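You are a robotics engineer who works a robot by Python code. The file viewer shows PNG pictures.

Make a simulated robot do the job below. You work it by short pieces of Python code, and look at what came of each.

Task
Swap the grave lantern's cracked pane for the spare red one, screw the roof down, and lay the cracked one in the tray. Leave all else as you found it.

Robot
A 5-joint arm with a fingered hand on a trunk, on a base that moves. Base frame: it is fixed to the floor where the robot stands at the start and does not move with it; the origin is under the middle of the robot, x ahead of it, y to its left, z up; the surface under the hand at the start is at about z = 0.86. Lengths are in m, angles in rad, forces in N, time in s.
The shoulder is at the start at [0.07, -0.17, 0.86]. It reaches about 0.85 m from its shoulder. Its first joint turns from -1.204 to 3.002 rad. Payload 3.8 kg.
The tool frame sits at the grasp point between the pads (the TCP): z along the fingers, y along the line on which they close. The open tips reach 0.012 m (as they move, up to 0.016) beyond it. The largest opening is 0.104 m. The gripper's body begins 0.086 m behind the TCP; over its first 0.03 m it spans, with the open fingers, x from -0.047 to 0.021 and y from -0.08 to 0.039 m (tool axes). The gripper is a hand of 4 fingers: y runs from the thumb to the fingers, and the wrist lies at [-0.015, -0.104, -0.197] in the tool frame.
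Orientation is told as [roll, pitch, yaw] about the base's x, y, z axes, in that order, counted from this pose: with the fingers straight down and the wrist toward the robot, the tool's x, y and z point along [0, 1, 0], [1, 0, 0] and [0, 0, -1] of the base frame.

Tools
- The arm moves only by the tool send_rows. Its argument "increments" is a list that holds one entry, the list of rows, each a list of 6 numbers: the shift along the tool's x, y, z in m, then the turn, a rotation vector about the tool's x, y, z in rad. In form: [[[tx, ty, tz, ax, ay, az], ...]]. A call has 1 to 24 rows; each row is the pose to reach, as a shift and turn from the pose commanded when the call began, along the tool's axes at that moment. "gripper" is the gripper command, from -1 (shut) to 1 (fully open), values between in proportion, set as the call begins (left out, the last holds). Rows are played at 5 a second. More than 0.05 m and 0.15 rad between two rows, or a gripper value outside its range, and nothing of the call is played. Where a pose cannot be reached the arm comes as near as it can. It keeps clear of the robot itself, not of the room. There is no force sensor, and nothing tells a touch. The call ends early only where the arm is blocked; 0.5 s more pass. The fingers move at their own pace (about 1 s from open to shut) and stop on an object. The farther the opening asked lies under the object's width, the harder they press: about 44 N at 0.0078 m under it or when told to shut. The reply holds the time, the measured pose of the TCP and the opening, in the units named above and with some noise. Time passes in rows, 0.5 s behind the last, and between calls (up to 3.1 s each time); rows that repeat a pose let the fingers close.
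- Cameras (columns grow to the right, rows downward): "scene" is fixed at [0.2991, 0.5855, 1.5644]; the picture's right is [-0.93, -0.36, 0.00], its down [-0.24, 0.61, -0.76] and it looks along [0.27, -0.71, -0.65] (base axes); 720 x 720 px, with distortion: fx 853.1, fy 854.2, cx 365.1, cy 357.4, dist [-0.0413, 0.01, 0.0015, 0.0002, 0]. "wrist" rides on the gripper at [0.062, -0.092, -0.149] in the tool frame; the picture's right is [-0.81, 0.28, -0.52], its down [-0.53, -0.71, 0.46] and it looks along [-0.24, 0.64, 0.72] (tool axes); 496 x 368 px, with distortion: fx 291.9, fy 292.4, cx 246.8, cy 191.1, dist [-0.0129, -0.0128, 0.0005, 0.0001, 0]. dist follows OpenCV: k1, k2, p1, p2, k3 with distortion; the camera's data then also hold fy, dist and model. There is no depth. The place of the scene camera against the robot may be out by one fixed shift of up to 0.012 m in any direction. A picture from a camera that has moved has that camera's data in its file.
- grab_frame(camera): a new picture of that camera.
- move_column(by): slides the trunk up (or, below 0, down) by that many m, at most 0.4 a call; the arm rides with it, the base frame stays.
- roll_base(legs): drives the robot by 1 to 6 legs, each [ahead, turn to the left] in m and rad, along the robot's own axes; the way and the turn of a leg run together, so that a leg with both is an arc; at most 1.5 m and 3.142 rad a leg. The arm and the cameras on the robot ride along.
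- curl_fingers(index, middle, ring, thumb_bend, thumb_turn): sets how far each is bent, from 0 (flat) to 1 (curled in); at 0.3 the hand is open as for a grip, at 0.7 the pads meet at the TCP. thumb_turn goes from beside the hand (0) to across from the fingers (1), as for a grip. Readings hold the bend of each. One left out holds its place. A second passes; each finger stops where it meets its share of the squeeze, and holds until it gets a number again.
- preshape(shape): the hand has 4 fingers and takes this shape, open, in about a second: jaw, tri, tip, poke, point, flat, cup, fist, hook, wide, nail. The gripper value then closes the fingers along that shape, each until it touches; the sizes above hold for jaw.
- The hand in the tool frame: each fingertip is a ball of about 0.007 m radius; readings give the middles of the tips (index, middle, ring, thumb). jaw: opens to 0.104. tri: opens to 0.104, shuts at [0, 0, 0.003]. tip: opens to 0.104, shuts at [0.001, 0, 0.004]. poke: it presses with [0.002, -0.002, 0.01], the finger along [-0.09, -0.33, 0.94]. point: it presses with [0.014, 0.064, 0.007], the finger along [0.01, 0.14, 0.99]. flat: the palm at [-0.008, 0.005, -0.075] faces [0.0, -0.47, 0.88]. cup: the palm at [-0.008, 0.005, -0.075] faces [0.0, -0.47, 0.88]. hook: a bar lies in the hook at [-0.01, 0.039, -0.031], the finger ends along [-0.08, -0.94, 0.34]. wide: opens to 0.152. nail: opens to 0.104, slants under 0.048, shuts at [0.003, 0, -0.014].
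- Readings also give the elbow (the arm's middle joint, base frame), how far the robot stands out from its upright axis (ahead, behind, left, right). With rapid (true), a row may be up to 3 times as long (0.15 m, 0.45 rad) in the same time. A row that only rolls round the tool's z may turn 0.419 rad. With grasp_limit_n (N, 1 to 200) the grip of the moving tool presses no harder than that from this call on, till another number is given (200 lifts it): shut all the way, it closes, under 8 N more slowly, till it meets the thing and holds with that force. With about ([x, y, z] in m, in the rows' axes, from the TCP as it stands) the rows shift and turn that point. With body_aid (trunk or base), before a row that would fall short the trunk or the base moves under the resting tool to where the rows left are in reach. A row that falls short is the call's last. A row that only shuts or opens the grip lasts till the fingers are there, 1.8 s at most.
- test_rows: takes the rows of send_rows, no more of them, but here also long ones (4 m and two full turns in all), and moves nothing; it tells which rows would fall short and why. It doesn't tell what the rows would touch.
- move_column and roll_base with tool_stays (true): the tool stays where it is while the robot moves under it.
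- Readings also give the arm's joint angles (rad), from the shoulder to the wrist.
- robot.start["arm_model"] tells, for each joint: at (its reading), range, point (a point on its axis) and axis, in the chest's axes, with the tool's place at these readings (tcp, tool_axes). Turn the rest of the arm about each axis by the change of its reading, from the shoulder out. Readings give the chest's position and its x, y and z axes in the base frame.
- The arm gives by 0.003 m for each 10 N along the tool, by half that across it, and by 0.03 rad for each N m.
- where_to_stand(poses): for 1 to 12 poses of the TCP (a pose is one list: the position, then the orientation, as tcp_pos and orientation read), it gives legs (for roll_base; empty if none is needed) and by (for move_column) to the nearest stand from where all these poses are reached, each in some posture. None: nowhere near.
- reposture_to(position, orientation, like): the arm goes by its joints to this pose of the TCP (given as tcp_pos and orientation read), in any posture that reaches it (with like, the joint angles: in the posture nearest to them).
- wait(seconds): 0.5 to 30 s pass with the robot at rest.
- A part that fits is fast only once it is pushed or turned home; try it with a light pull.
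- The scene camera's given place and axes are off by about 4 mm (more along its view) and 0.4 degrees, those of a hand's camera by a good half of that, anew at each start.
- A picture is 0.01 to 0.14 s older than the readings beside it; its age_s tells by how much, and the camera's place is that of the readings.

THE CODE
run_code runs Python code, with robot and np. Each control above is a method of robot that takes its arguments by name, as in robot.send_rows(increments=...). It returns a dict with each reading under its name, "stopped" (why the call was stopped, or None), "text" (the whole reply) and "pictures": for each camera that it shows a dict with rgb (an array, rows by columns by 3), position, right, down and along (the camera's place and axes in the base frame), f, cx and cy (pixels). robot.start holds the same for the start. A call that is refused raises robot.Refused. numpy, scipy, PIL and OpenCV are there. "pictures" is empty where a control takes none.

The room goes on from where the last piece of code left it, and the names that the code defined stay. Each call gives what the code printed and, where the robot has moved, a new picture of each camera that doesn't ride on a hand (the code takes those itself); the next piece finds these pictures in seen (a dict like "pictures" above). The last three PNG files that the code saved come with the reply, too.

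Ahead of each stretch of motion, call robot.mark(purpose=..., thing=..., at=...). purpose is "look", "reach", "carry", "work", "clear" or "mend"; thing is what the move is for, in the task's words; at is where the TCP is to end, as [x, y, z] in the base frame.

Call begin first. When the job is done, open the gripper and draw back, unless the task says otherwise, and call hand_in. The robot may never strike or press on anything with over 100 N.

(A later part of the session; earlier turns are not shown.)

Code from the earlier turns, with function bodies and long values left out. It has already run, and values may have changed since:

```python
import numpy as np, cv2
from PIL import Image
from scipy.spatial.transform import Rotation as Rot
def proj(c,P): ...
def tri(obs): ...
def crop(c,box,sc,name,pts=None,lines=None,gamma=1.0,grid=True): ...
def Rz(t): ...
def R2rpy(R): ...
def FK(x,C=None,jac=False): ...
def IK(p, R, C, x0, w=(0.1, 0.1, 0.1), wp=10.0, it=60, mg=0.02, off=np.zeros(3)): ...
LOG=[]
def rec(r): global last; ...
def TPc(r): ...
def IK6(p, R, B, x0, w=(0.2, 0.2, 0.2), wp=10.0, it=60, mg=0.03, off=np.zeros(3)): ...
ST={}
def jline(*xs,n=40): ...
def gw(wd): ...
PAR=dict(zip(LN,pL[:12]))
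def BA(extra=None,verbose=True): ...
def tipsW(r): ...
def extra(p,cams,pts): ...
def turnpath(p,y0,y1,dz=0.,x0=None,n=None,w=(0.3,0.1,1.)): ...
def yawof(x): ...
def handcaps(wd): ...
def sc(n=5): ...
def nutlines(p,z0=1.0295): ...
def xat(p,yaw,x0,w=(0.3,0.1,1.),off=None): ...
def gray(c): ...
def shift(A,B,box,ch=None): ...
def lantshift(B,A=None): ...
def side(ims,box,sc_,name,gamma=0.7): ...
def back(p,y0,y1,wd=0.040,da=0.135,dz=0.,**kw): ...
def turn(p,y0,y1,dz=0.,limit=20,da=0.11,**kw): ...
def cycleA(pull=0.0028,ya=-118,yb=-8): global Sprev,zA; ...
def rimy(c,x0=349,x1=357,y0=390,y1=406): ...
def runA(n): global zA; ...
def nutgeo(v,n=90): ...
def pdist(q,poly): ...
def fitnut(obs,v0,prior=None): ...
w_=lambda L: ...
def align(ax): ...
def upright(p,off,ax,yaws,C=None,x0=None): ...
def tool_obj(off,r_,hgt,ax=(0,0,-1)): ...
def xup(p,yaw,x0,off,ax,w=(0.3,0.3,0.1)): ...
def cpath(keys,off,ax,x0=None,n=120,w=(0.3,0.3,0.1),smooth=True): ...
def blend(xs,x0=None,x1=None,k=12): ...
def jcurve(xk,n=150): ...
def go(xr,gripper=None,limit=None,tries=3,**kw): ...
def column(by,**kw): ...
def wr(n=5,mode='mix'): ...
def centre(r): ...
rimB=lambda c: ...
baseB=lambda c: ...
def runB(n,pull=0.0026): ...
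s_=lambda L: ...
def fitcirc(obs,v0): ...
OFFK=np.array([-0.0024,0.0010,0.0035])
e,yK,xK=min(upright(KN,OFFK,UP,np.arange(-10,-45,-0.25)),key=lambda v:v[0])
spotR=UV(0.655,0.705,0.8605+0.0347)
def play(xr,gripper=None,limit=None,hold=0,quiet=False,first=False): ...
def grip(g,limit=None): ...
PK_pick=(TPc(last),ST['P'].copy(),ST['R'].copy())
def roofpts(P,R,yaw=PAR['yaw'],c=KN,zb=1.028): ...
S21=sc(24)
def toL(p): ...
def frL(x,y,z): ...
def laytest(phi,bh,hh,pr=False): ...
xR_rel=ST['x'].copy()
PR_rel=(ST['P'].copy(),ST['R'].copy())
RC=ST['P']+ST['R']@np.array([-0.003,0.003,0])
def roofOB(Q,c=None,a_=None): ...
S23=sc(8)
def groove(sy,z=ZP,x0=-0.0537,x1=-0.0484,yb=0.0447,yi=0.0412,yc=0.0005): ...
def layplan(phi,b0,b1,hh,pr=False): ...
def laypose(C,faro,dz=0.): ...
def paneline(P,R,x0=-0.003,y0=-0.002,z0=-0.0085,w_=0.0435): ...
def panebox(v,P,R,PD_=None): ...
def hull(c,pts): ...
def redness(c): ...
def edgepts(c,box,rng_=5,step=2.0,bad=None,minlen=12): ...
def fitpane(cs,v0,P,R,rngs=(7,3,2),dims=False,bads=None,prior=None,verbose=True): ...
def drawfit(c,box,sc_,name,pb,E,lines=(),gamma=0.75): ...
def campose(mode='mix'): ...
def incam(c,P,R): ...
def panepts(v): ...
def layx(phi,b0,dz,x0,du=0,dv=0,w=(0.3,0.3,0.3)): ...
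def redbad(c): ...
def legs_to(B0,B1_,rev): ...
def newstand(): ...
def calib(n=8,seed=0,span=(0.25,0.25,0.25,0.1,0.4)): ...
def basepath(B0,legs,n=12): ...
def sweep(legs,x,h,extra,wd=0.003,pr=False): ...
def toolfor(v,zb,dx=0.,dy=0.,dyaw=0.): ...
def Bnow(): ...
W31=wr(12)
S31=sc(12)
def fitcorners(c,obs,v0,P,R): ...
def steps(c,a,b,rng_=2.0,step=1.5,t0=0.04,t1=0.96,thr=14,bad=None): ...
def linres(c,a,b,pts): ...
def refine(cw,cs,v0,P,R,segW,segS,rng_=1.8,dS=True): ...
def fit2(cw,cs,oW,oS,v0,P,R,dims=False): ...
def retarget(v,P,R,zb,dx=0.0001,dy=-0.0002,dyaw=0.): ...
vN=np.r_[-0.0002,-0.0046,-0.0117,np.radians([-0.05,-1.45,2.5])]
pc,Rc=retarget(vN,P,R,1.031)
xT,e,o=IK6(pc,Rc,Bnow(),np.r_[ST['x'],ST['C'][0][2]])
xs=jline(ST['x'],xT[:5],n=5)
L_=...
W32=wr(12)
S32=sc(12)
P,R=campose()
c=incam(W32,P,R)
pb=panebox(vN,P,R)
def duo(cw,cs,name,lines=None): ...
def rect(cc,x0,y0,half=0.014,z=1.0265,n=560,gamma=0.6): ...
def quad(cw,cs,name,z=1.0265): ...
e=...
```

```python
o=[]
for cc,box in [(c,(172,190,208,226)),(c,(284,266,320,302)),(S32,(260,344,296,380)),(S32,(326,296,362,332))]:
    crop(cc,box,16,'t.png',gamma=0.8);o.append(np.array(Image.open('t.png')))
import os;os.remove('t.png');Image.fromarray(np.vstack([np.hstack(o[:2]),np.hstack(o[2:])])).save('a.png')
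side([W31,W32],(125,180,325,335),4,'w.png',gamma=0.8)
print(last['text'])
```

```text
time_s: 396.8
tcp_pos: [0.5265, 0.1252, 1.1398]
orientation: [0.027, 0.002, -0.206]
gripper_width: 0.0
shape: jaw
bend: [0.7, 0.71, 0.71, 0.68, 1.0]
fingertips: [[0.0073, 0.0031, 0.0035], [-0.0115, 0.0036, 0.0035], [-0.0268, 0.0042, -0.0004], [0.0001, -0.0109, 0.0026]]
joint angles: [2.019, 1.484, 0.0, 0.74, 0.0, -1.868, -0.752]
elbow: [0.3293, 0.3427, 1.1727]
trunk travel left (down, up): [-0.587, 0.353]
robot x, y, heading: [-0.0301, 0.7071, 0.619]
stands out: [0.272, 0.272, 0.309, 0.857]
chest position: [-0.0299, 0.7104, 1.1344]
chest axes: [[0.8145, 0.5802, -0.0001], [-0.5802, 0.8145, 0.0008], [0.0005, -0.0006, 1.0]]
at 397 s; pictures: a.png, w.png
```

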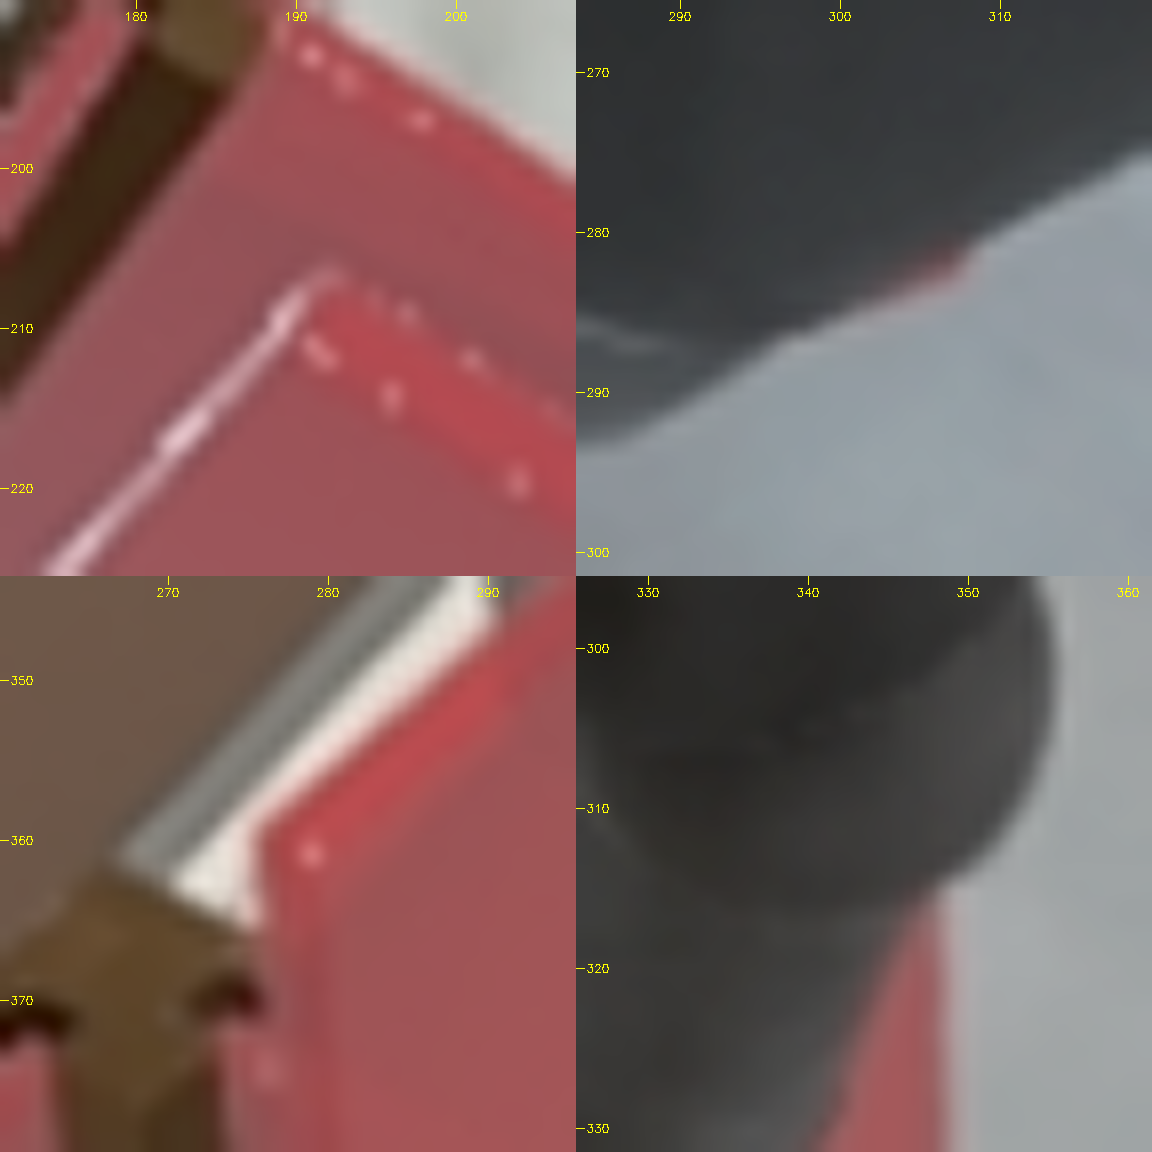

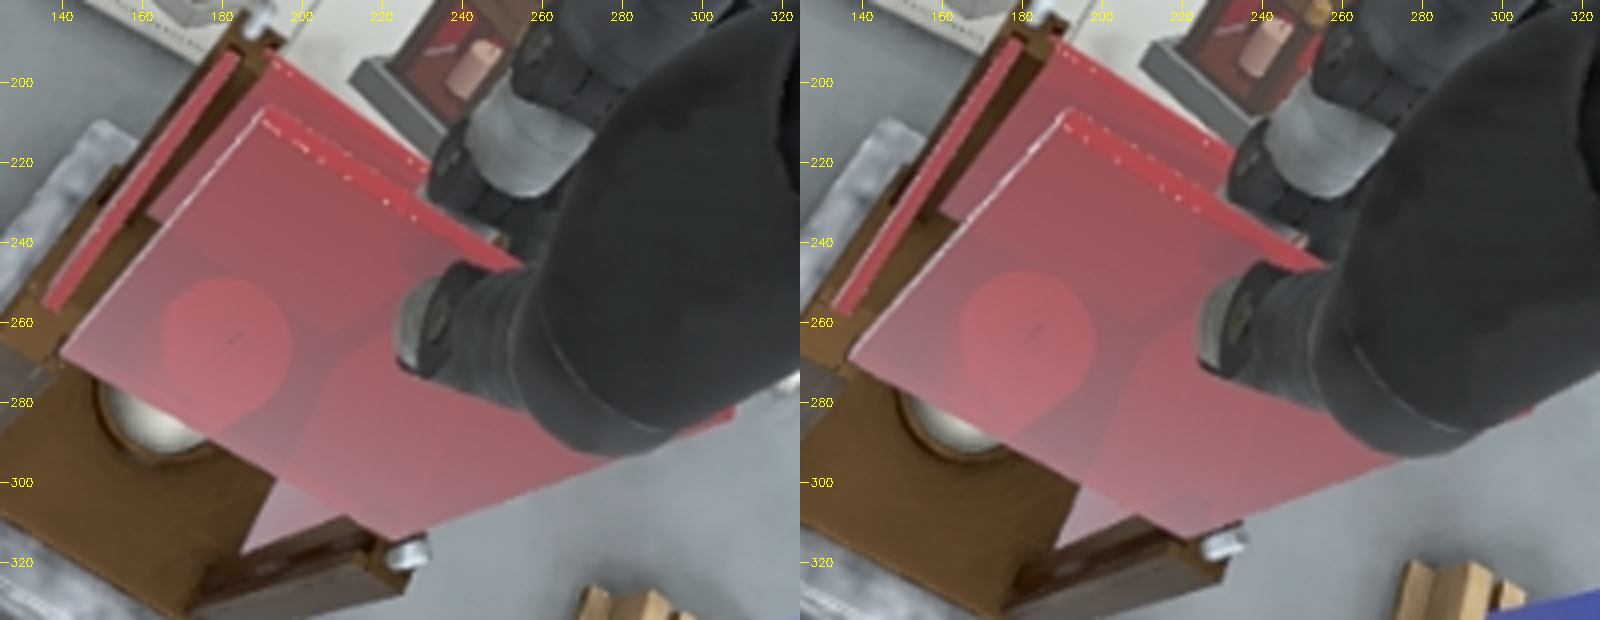

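```python
oW={3:(191.7,205.9),1:(189.2,210.0),5:(136.3,269.3),4:(221.3,314.7),0:(307.3,283.3)}
oS={3:(275.3,359.5),1:(278.8,361.0),7:(285.6,474.0),5:(288.7,475.5),4:(351.2,415.0)}
v4=fit2(c,S32,oW,oS,vN,P,R);v4d=fit2(c,S32,oW,oS,vN,P,R,True)
for i in (1,3):
    q,e=tri([(c,oW[i]),(S32,oS[i])]);print(i,toL(q).round(4),np.round(e,1).ravel())
print(np.degrees(R2rpy(R)),P,ST['P'])
W33=wr(10);print(shift(W32,W33,(133,255,175,290)))
```

```text
v [-0.0003 -0.0048 -0.0119] [ 0.38 -0.66  1.38] [0.087  0.1225] [-0.3  0.1 -0.1 -0.1  0.8 -0.  -0.6 -0.   0.8  0.4 -0.1 -0.1 -0.4 -0.1  0.3  0.4  0.1  0.4 -0.6 -0.1 -0.  -0. ]
lower [-0.0506 -0.0429  1.0283] [-0.0523  0.0441  1.0295] upper [-0.0497 -0.0446  1.1507] [-0.0514  0.0424  1.152 ]
v [-0.0005 -0.0045 -0.0113] [ 0.71 -0.37  1.25] [0.0871 0.1211] [-0.2  0.2  0.1  0.   0.3 -0.1 -0.7  0.   0.4  0.3 -0.2  0.  -0.5  0.   0.4  0.1  0.2  0.1 -0.5 -0.3  0.  -0.4]
lower [-0.051  -0.0426  1.029 ] [-0.0528  0.0445  1.0306] upper [-0.0493 -0.0448  1.15  ] [-0.0512  0.0423  1.1517]
1 [-0.0531  0.0423  1.152 ] [-0.1  0.2 -0.1 -0.1]
3 [-0.0497  0.0422  1.1517] [-0.1  0.2 -0.1 -0.1]
[  1.4684   0.0117 -11.8431] [0.5266 0.1252 1.1395] [0.5266 0.1252 1.1392]
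(array([ 0.05, -0.02]), 0.999)
at 397 s; pictures: none, as the robot has not moved
```

```python
PD=[0.087,0.003,0.1218]
vN=np.r_[-0.0004,-0.0048,-0.0115,np.radians([0.45,-0.5,0.8])]
def low(v,P,R):
    L_=np.array([toL(q) for q in panebox(v,P,R)]);return np.r_[(L_[4]+L_[6])/2,(L_[5]+L_[7])/2,(L_[0]+L_[2])/2,(L_[1]+L_[3])/2].round(4)
print(low(vN,P,R))
vP=vN.copy();vP[5]=np.radians(0.5)
pc,Rc=retarget(vP,P,R,1.0292,dx=0.0002,dy=0.0001)
xT,e,o=IK6(pc,Rc,Bnow(),np.r_[ST['x'],ST['C'][0][2]]);print(pc,ST['P'],xT,ST['x'],ST['C'][0][2],e,o)
offb=vP[:3]+Rot.from_rotvec(vP[3:6]).apply([0,0,PD[2]])
x5,e,o=IK(pc+Rc@offb,Rc,ST['C'],ST['x'],w=(0.3,0.3,1),wp=30,off=offb);print(x5,e,np.degrees(o))
for x in jline(ST['x'],x5,n=3):
    Pq,Rq=FK(x,ST['C']);print(low(vP,Pq+P-ST['P'],Rq@ST['R'].T@R))
```

```text
[-0.0503 -0.0426  1.0285 -0.0529  0.0443  1.0299 -0.0493 -0.0446  1.1503 -0.0518  0.0423  1.1517]
[0.5268 0.1266 1.1392] [0.5266 0.1252 1.1392] [ 1.9904  1.4749  0.7806 -1.8732 -0.716   1.1233] [ 2.0161  1.4826  0.7387 -1.8644 -0.7512] 1.1350104308469322 4.652682298944613e-16 [0. 0. 0.]
[ 1.9913  1.4829  0.7391 -1.8544 -0.7146] 8.663251030318118e-06 [ 1.0862  0.8919 -0.028 ]
[-0.0502 -0.0426  1.0285 -0.0532  0.0444  1.03   -0.049  -0.0447  1.1503 -0.052   0.0423  1.1518]
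[-0.0505 -0.0427  1.0285 -0.052   0.0442  1.03   -0.0487 -0.0447  1.1503 -0.0502  0.0422  1.1517]
[-0.0508 -0.0429  1.0285 -0.0508  0.0441  1.0299 -0.0484 -0.0448  1.1503 -0.0485  0.0422  1.1516]
at 397 s; pictures: none, as the robot has not moved
```

```python
robot.mark(purpose='carry',thing='spare red pane',at=[float(a) for a in FK(x5,ST['C'])[0].round(4)])
play([x5])
W34=wr(12);S34=sc(12);P,R=campose();c=incam(W34,P,R)
quad(c,S34,'a.png');duo(c,S34,'b.png')
print(last['fingertips'])
```

```text
t 397.4 tcp [0.5278 0.1248 1.1391] err [-0.6  0.4 -0. ] [-0.1  0.   0. ] aim [-0.  0. -0.] w 0.0 h 1.1331
[[0.0073, 0.0031, 0.0035], [-0.0115, 0.0036, 0.0035], [-0.0268, 0.0042, -0.0004], [0.0001, -0.0109, 0.0026]]
at 397 s; pictures: scene, a.png, b.png
```

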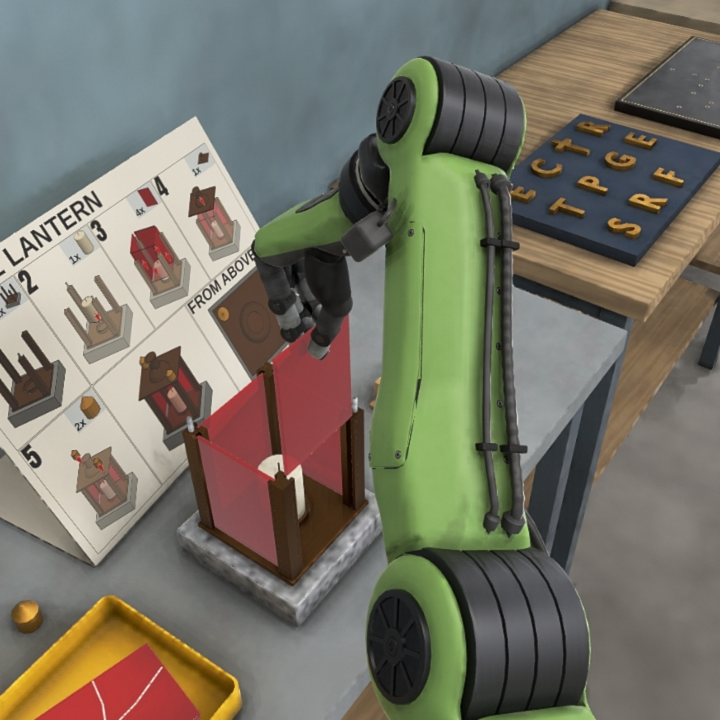

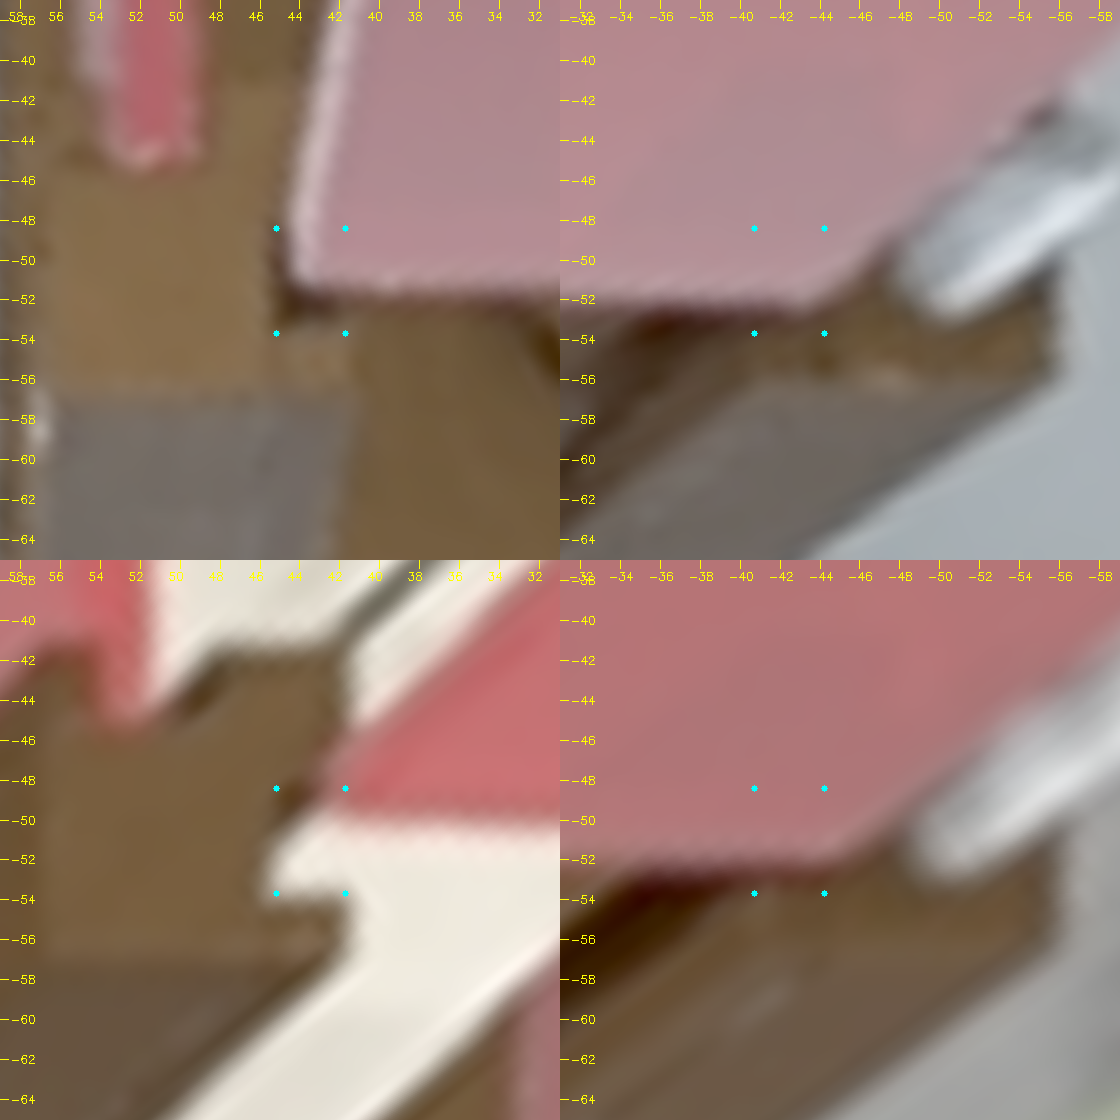

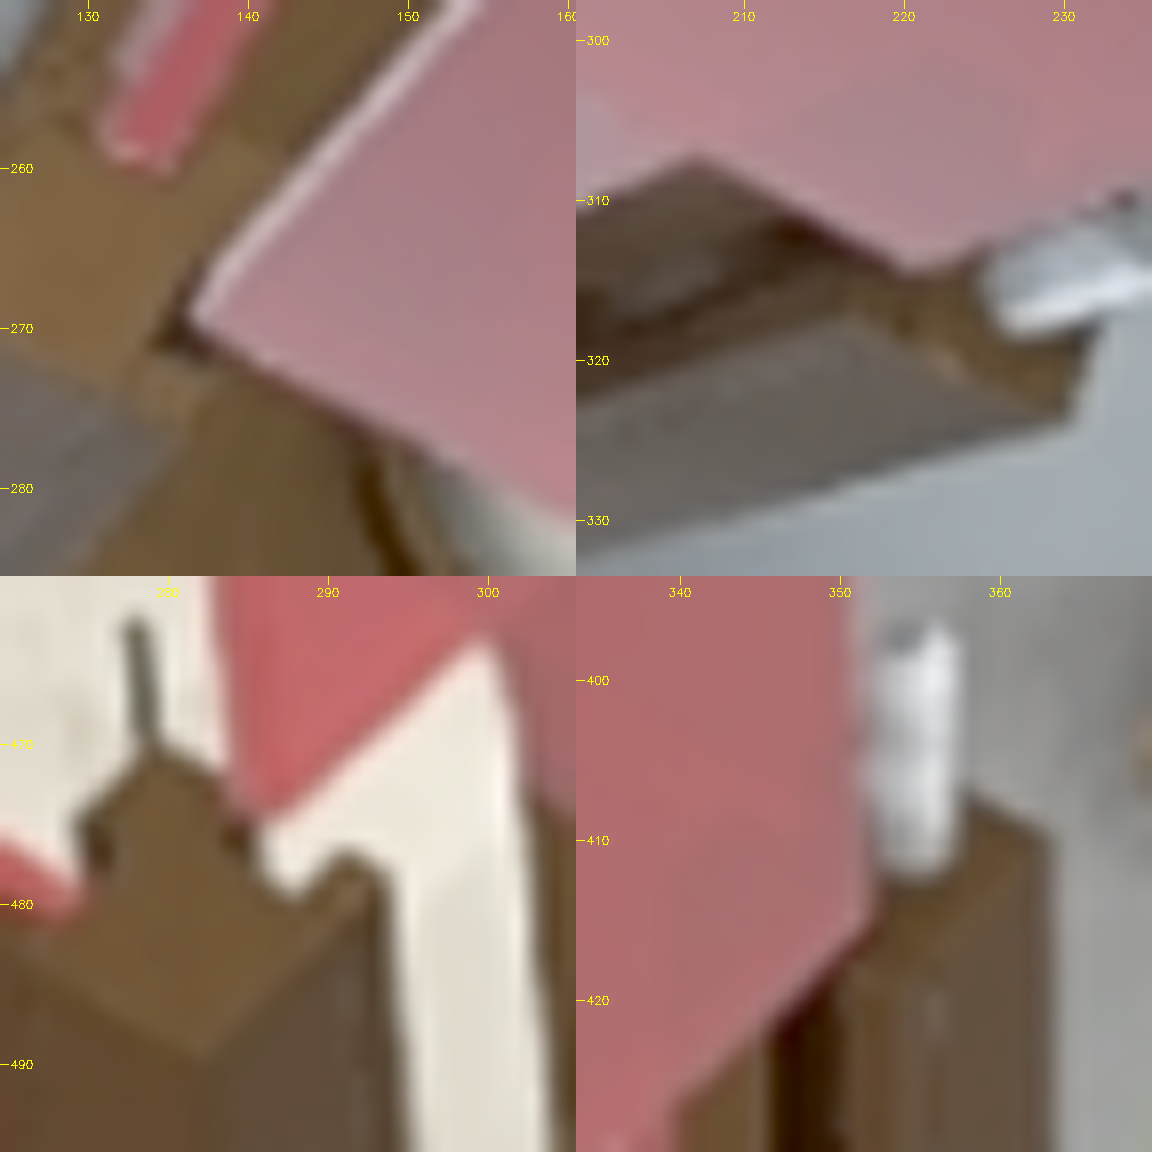

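```python
robot.mark(purpose='work',thing='spare red pane',at=[0.526,0.126,1.011])
column(-0.010)
W35=wr(10);S35=sc(10);P,R=campose();c=incam(W35,P,R)
duo(c,S35,'b.png');side([W34,W35],(125,180,325,335),4,'w.png',gamma=0.8)
print(last['fingertips'],lantshift(S35,S34))
```

```text
t 398.2 column -0.01 tcp [0.527  0.1261 1.1285] aim moved [-0.0001  0.0003 -0.0099] h 1.1244 C 1.1250104308469322 None [-0.577, 0.363]
[[0.0073, 0.0031, 0.0035], [-0.0115, 0.0036, 0.0035], [-0.0268, 0.0042, -0.0004], [0.0001, -0.0109, 0.0026]] {'left': (array([-0.  ,  0.02]), 0.999), 'front': (array([-0.01, -0.03]), 1.0), 'crack': (array([0.02, 0.05]), 1.0), 'nutB': (array([ 0.03, -0.06]), 0.999)}
at 398 s; pictures: scene, b.png, w.png
```

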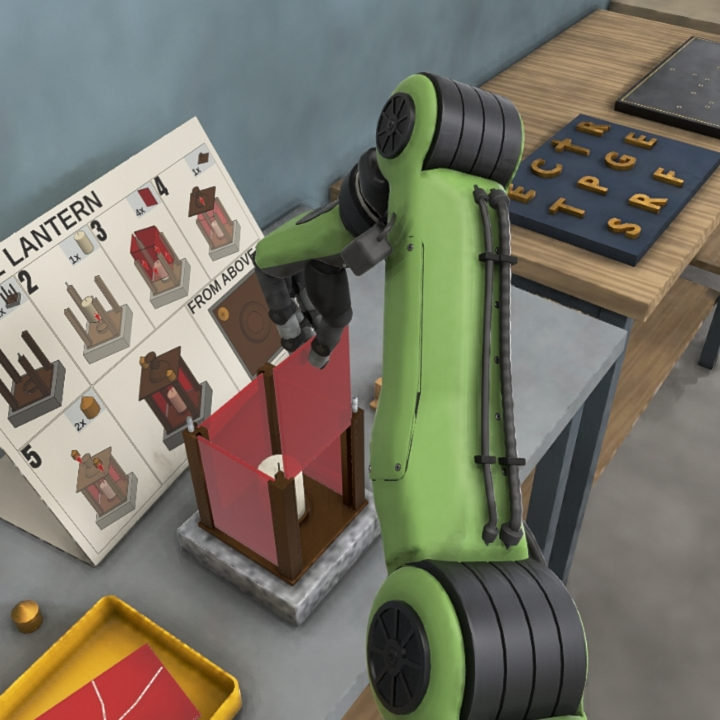

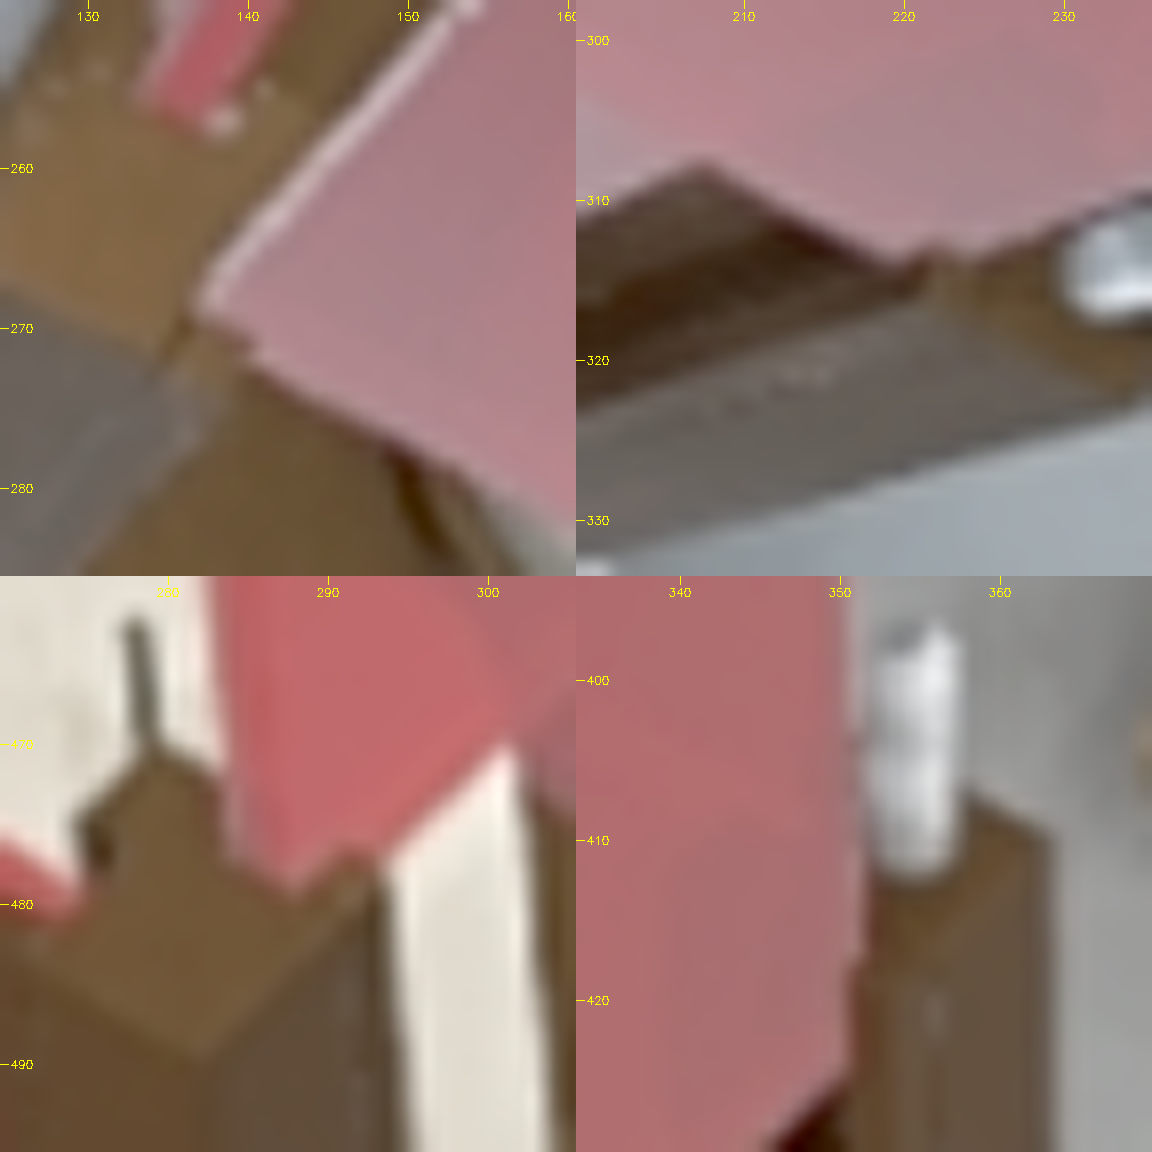

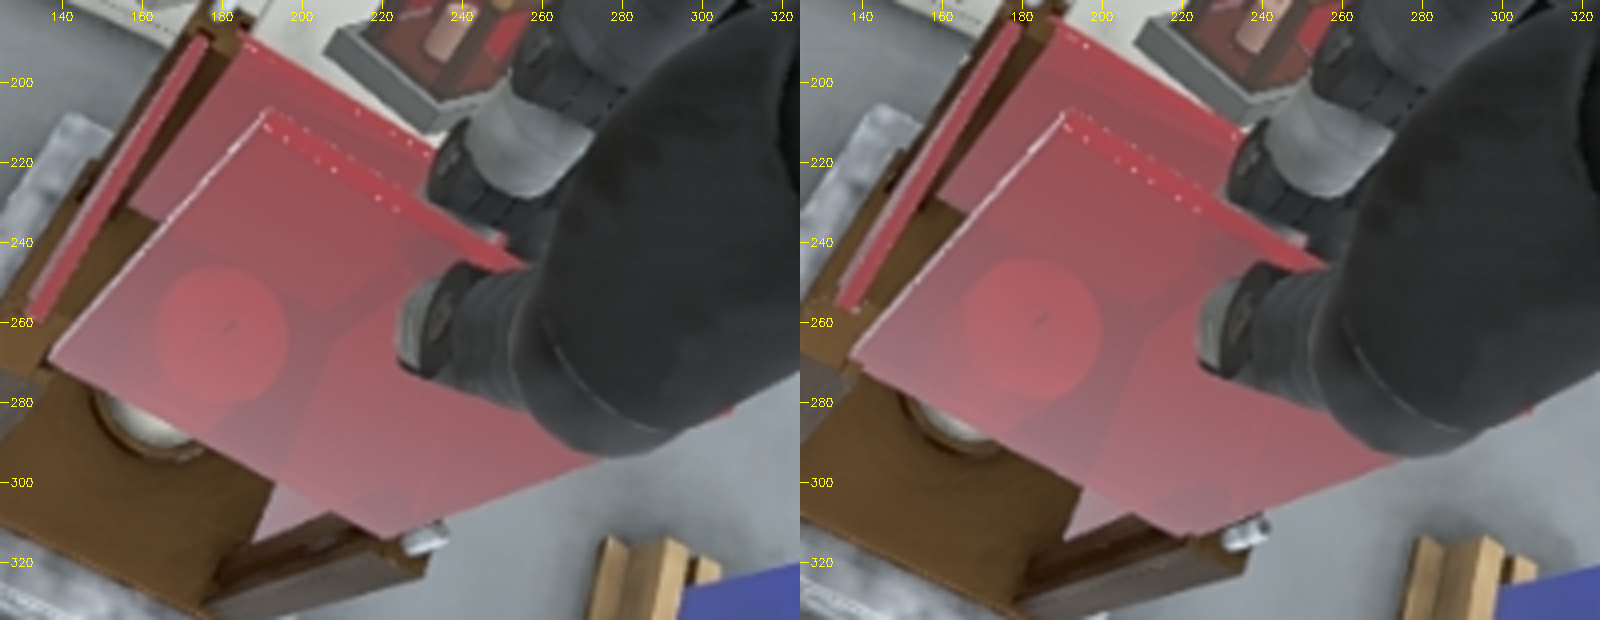

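```python
column(-0.1155)
W36=wr(10);S36=sc(10);P,R=campose();c=incam(W36,P,R)
side([W35,W36],(125,150,335,335),3.5,'w.png',gamma=0.8)
side([S23 if 'S22' not in globals() else S21,S36],(240,380,400,620),4,'s.png',gamma=0.65)
print(last['fingertips'],lantshift(S36,S34))
```

```text
t 400.1 column -0.1155 tcp [0.5265 0.1264 1.0157] aim moved [-0.0001 -0.0002 -0.1148] h 1.008 C 1.0095104308469323 None [-0.461, 0.479]
[[0.0073, 0.0018, 0.0048], [-0.0107, 0.0029, 0.0032], [-0.0271, 0.0036, -0.0002], [0.0011, -0.0113, 0.0034]] {'left': (array([0.08, 0.09]), 0.995), 'front': (array([0.17, 0.06]), 0.998), 'crack': None, 'nutB': (array([-0.  , -0.03]), 0.998)}
at 400 s; pictures: scene, w.png, s.png
```

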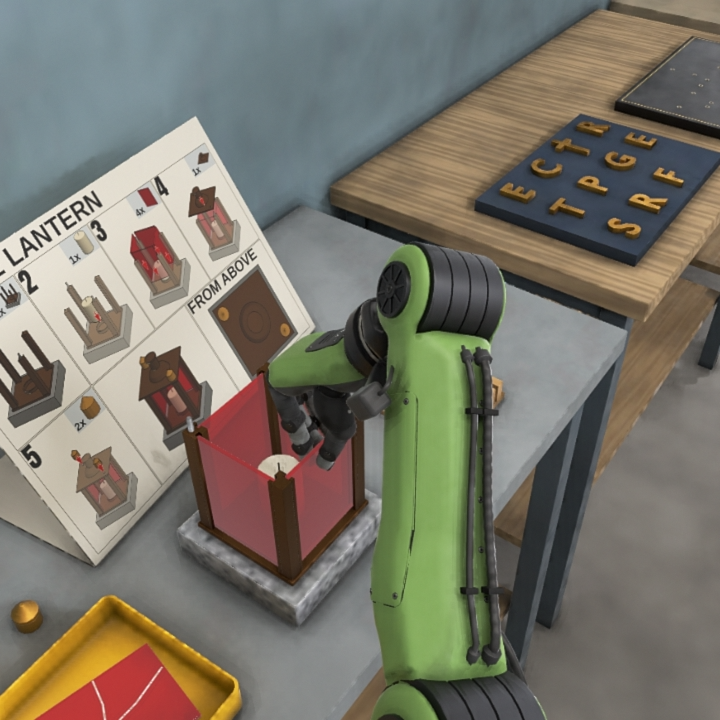

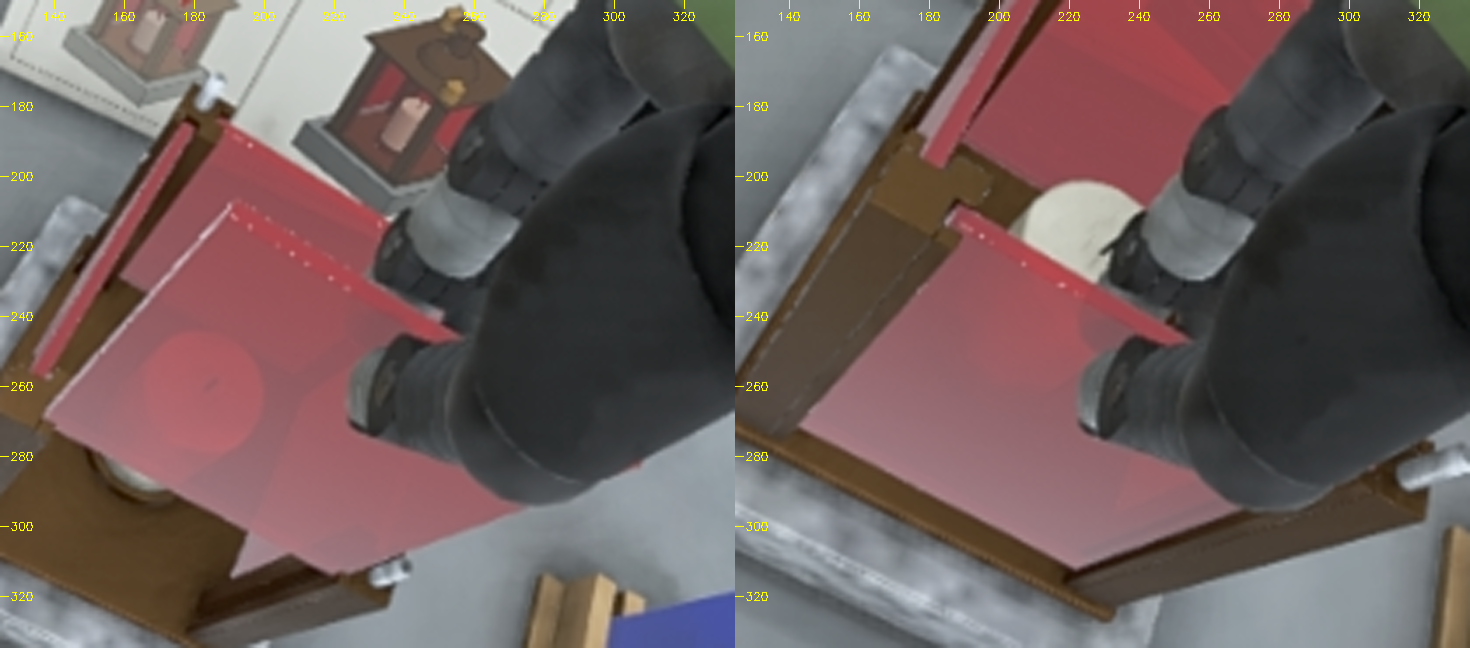

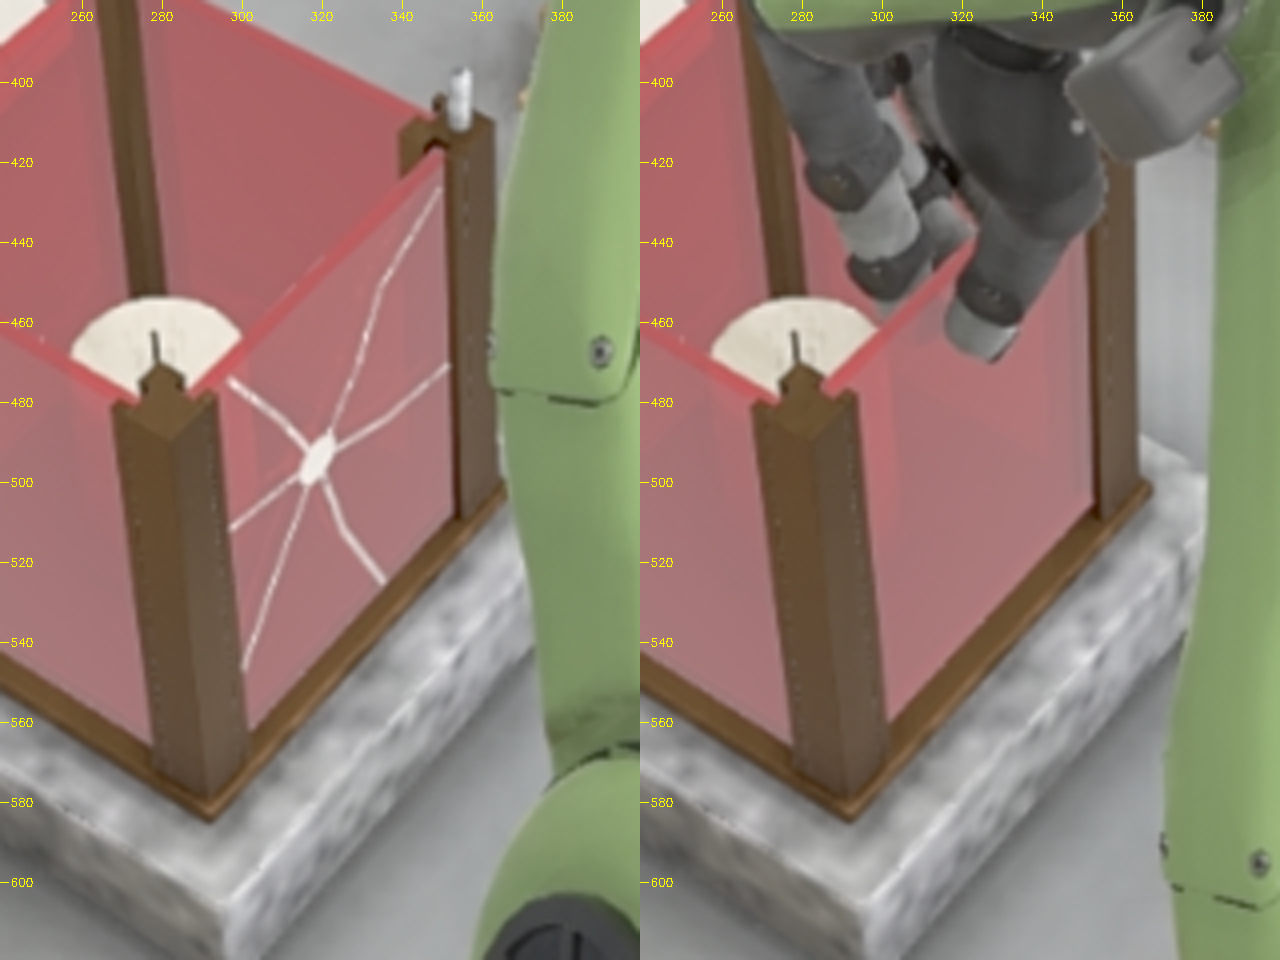

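```python
column(-0.003)
W37=wr(8);S37=sc(8)
side([S21,S37],(265,440,345,590),6,'s.png',gamma=0.65)
print(PR_rel,xR_rel,PK_pick,xK,OFFK,RC,spotR)
for l in LOG:
    if 300<l['time_s']<346: print(l['time_s'],l['tcp_pos'],np.degrees(l['orientation']).round(1),l['gripper_width'],l['chest position'][2])
```

```text
t 400.6 column -0.003 tcp [0.5274 0.1258 1.0118] aim moved [-0.    -0.    -0.003] h 1.0066 C 1.0065104308469324 None [-0.458, 0.482]
(array([0.8081, 0.5261, 0.8987]), array([[ 0.6036,  0.7973, -0.0001],
       [ 0.7973, -0.6036, -0.0004],
       [-0.0003,  0.0001, -1.    ]])) [ 0.9716  0.775   0.8786 -1.4784  0.7147] ((array([0.5695, 0.1165, 1.0637]), array([[ 0.3212,  0.947 , -0.0029],
       [ 0.947 , -0.3212, -0.0022],
       [-0.003 , -0.002 , -1.    ]])), array([0.5699, 0.1173, 1.0649]), array([[ 0.3214,  0.947 ,  0.0003],
       [ 0.947 , -0.3214,  0.0002],
       [ 0.0003,  0.0002, -1.    ]])) [ 1.9277  1.4865  0.6171 -1.6683 -0.6169] [-0.0024  0.001   0.0035] [0.8087 0.5219 0.8987] [0.8075 0.5235 0.8952]
301.6 [0.6306, 0.1557, 1.0456] [-12.7  -1.1  13.9] 0.0164 1.085
305.9 [0.6351, 0.153, 1.0451] [  5.7  -0.7 -80.9] 0.0377 1.0841
310.1 [0.6306, 0.154, 1.0475] [-12.7  -1.1  14. ] 0.0134 1.0843
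314.4 [0.6345, 0.1524, 1.0477] [  5.7  -0.6 -81. ] 0.037 1.0843
318.6 [0.6306, 0.1553, 1.0487] [-13.2  -0.9  14.4] 0.0142 1.0843
323.1 [0.7538, 0.2941, 0.8719] [ -0.3  -1.4 -65.9] 0.0149 1.0823
324.6 [0.7549, 0.2939, 0.872] [ -0.3  -1.3 -65.9] 0.0512 1.0823
328.9 [0.5699, 0.1163, 1.0637] [ -0.2   0.1 -18.7] 0.0559 1.0851
329.5 [0.5698, 0.1162, 1.0638] [ -0.2   0.1 -18.7] 0.0445 1.0849
330.9 [0.5695, 0.1165, 1.0637] [ -0.2   0.1 -18.7] 0.0217 1.0849
332.0 [0.5704, 0.1159, 1.1025] [ -0.1   0.1 -18.9] 0.0195 1.1254
337.8 [0.8083, 0.5257, 0.9005] [ -0.3   0.1 -37.1] 0.0194 1.1269
339.8 [0.8079, 0.526, 0.9013] [ -0.3   0.1 -37.1] 0.0555 1.1269
345.0 [0.5223, 0.1293, 1.1429] [ -0.1   0.1 -14.3] 0.0555 1.1265
at 401 s; pictures: scene, s.png
```

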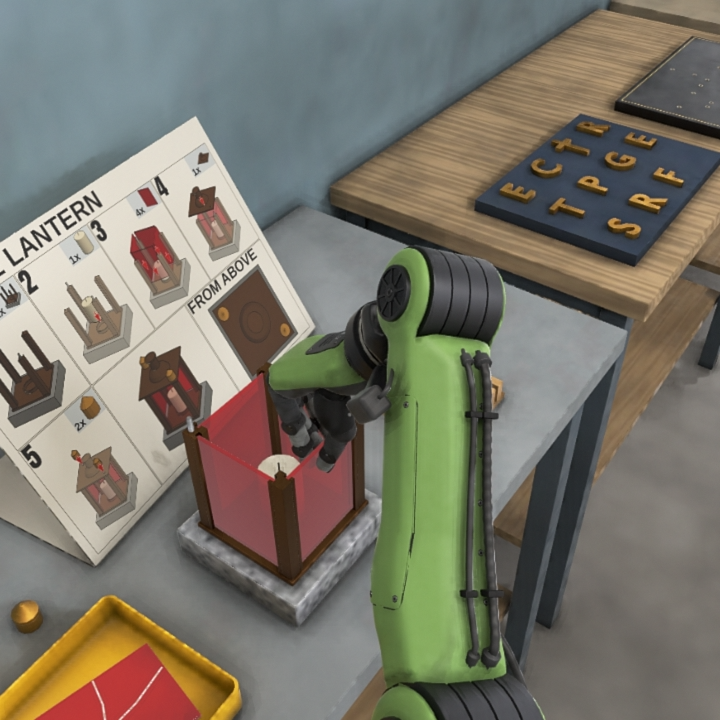

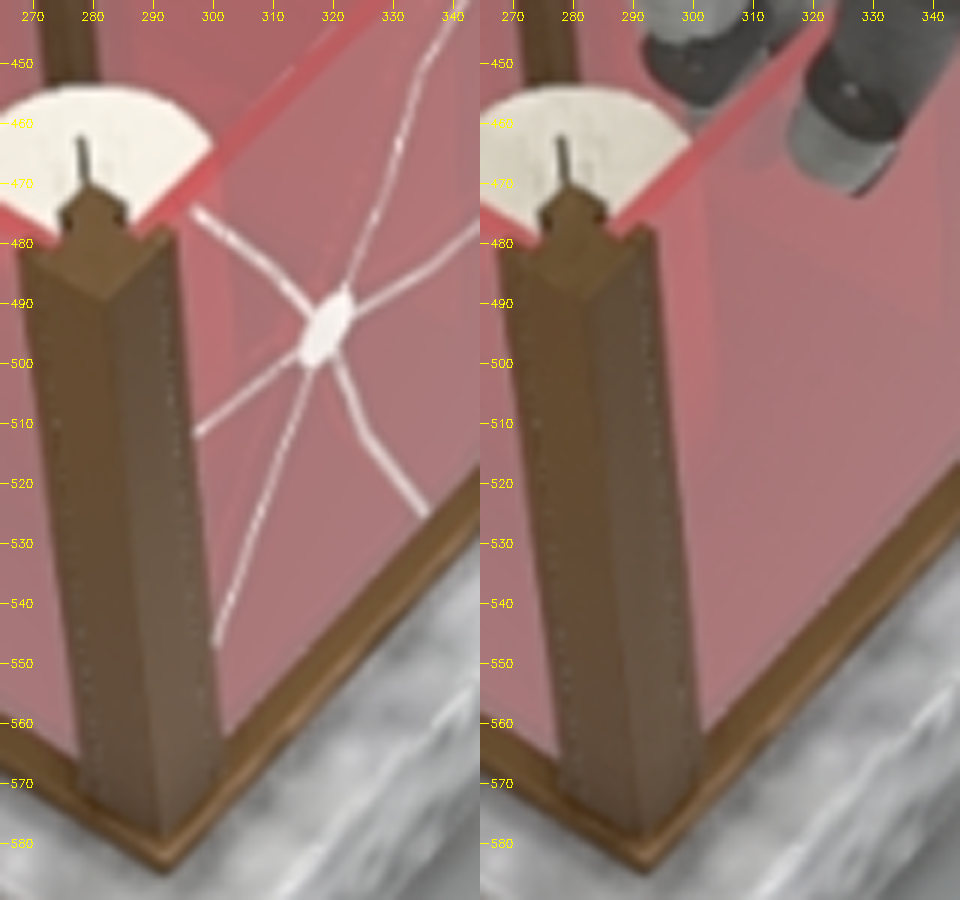

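```python
pR=np.array([0.8080,0.5259,0.9005]);RR=PR_rel[1]
xR,e,o=IK6(pR,RR,Bnow(),np.r_[xR_rel,1.1255]);print(xR,e,o)
xK2,e,o=IK6(np.array([0.5700,0.1170,1.0645]),PK_pick[2] if len(PK_pick)==3 else PK_pick[1],Bnow(),np.r_[xK,1.0855]);print(xK2,e,o)
robot.mark(purpose='clear',thing='spare red pane',at=[0.527,0.126,float(round(ST['P'][2]+xR[5]-ST['C'][0][2],3))])
grip(gw(0.056))
column(xR[5]-ST['C'][0][2])
W38=wr(6);S38=sc(6);print(lantshift(S38,S34))
side([S21,S38],(170,340,400,640),3,'s.png',gamma=0.7)
Image.fromarray(W38['rgb']).resize((992,736),Image.BICUBIC).save('w.png')
```

```text
[ 0.9818  0.7644  0.9266 -1.5274  0.7005  1.1119] 0.009119039751352087 [ 0.2095  0.1405 -0.0122]
[ 1.925   1.4616  0.6054 -1.6631 -0.6094  1.083 ] 2.779024842816778e-16 [0. 0. 0.]
t 402.2 tcp [0.5279 0.1251 1.0109] err [-0.3  0.5 -0.5] [0.1 0.  0.1] aim [0. 0. 0.] w 0.0552 h 1.0057
t 404.0 column 0.10536960440040577 tcp [0.5275 0.1237 1.1155] aim moved [-0.0002  0.0001  0.1052] h 1.1112 C 1.1118800352473381 None [-0.563, 0.377]
{'left': (array([0.01, 0.01]), 0.999), 'front': (array([-0.01, -0.01]), 0.999), 'crack': None, 'nutB': (array([ 0.  , -0.07]), 0.999)}
at 404 s; pictures: scene, s.png, w.png
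```

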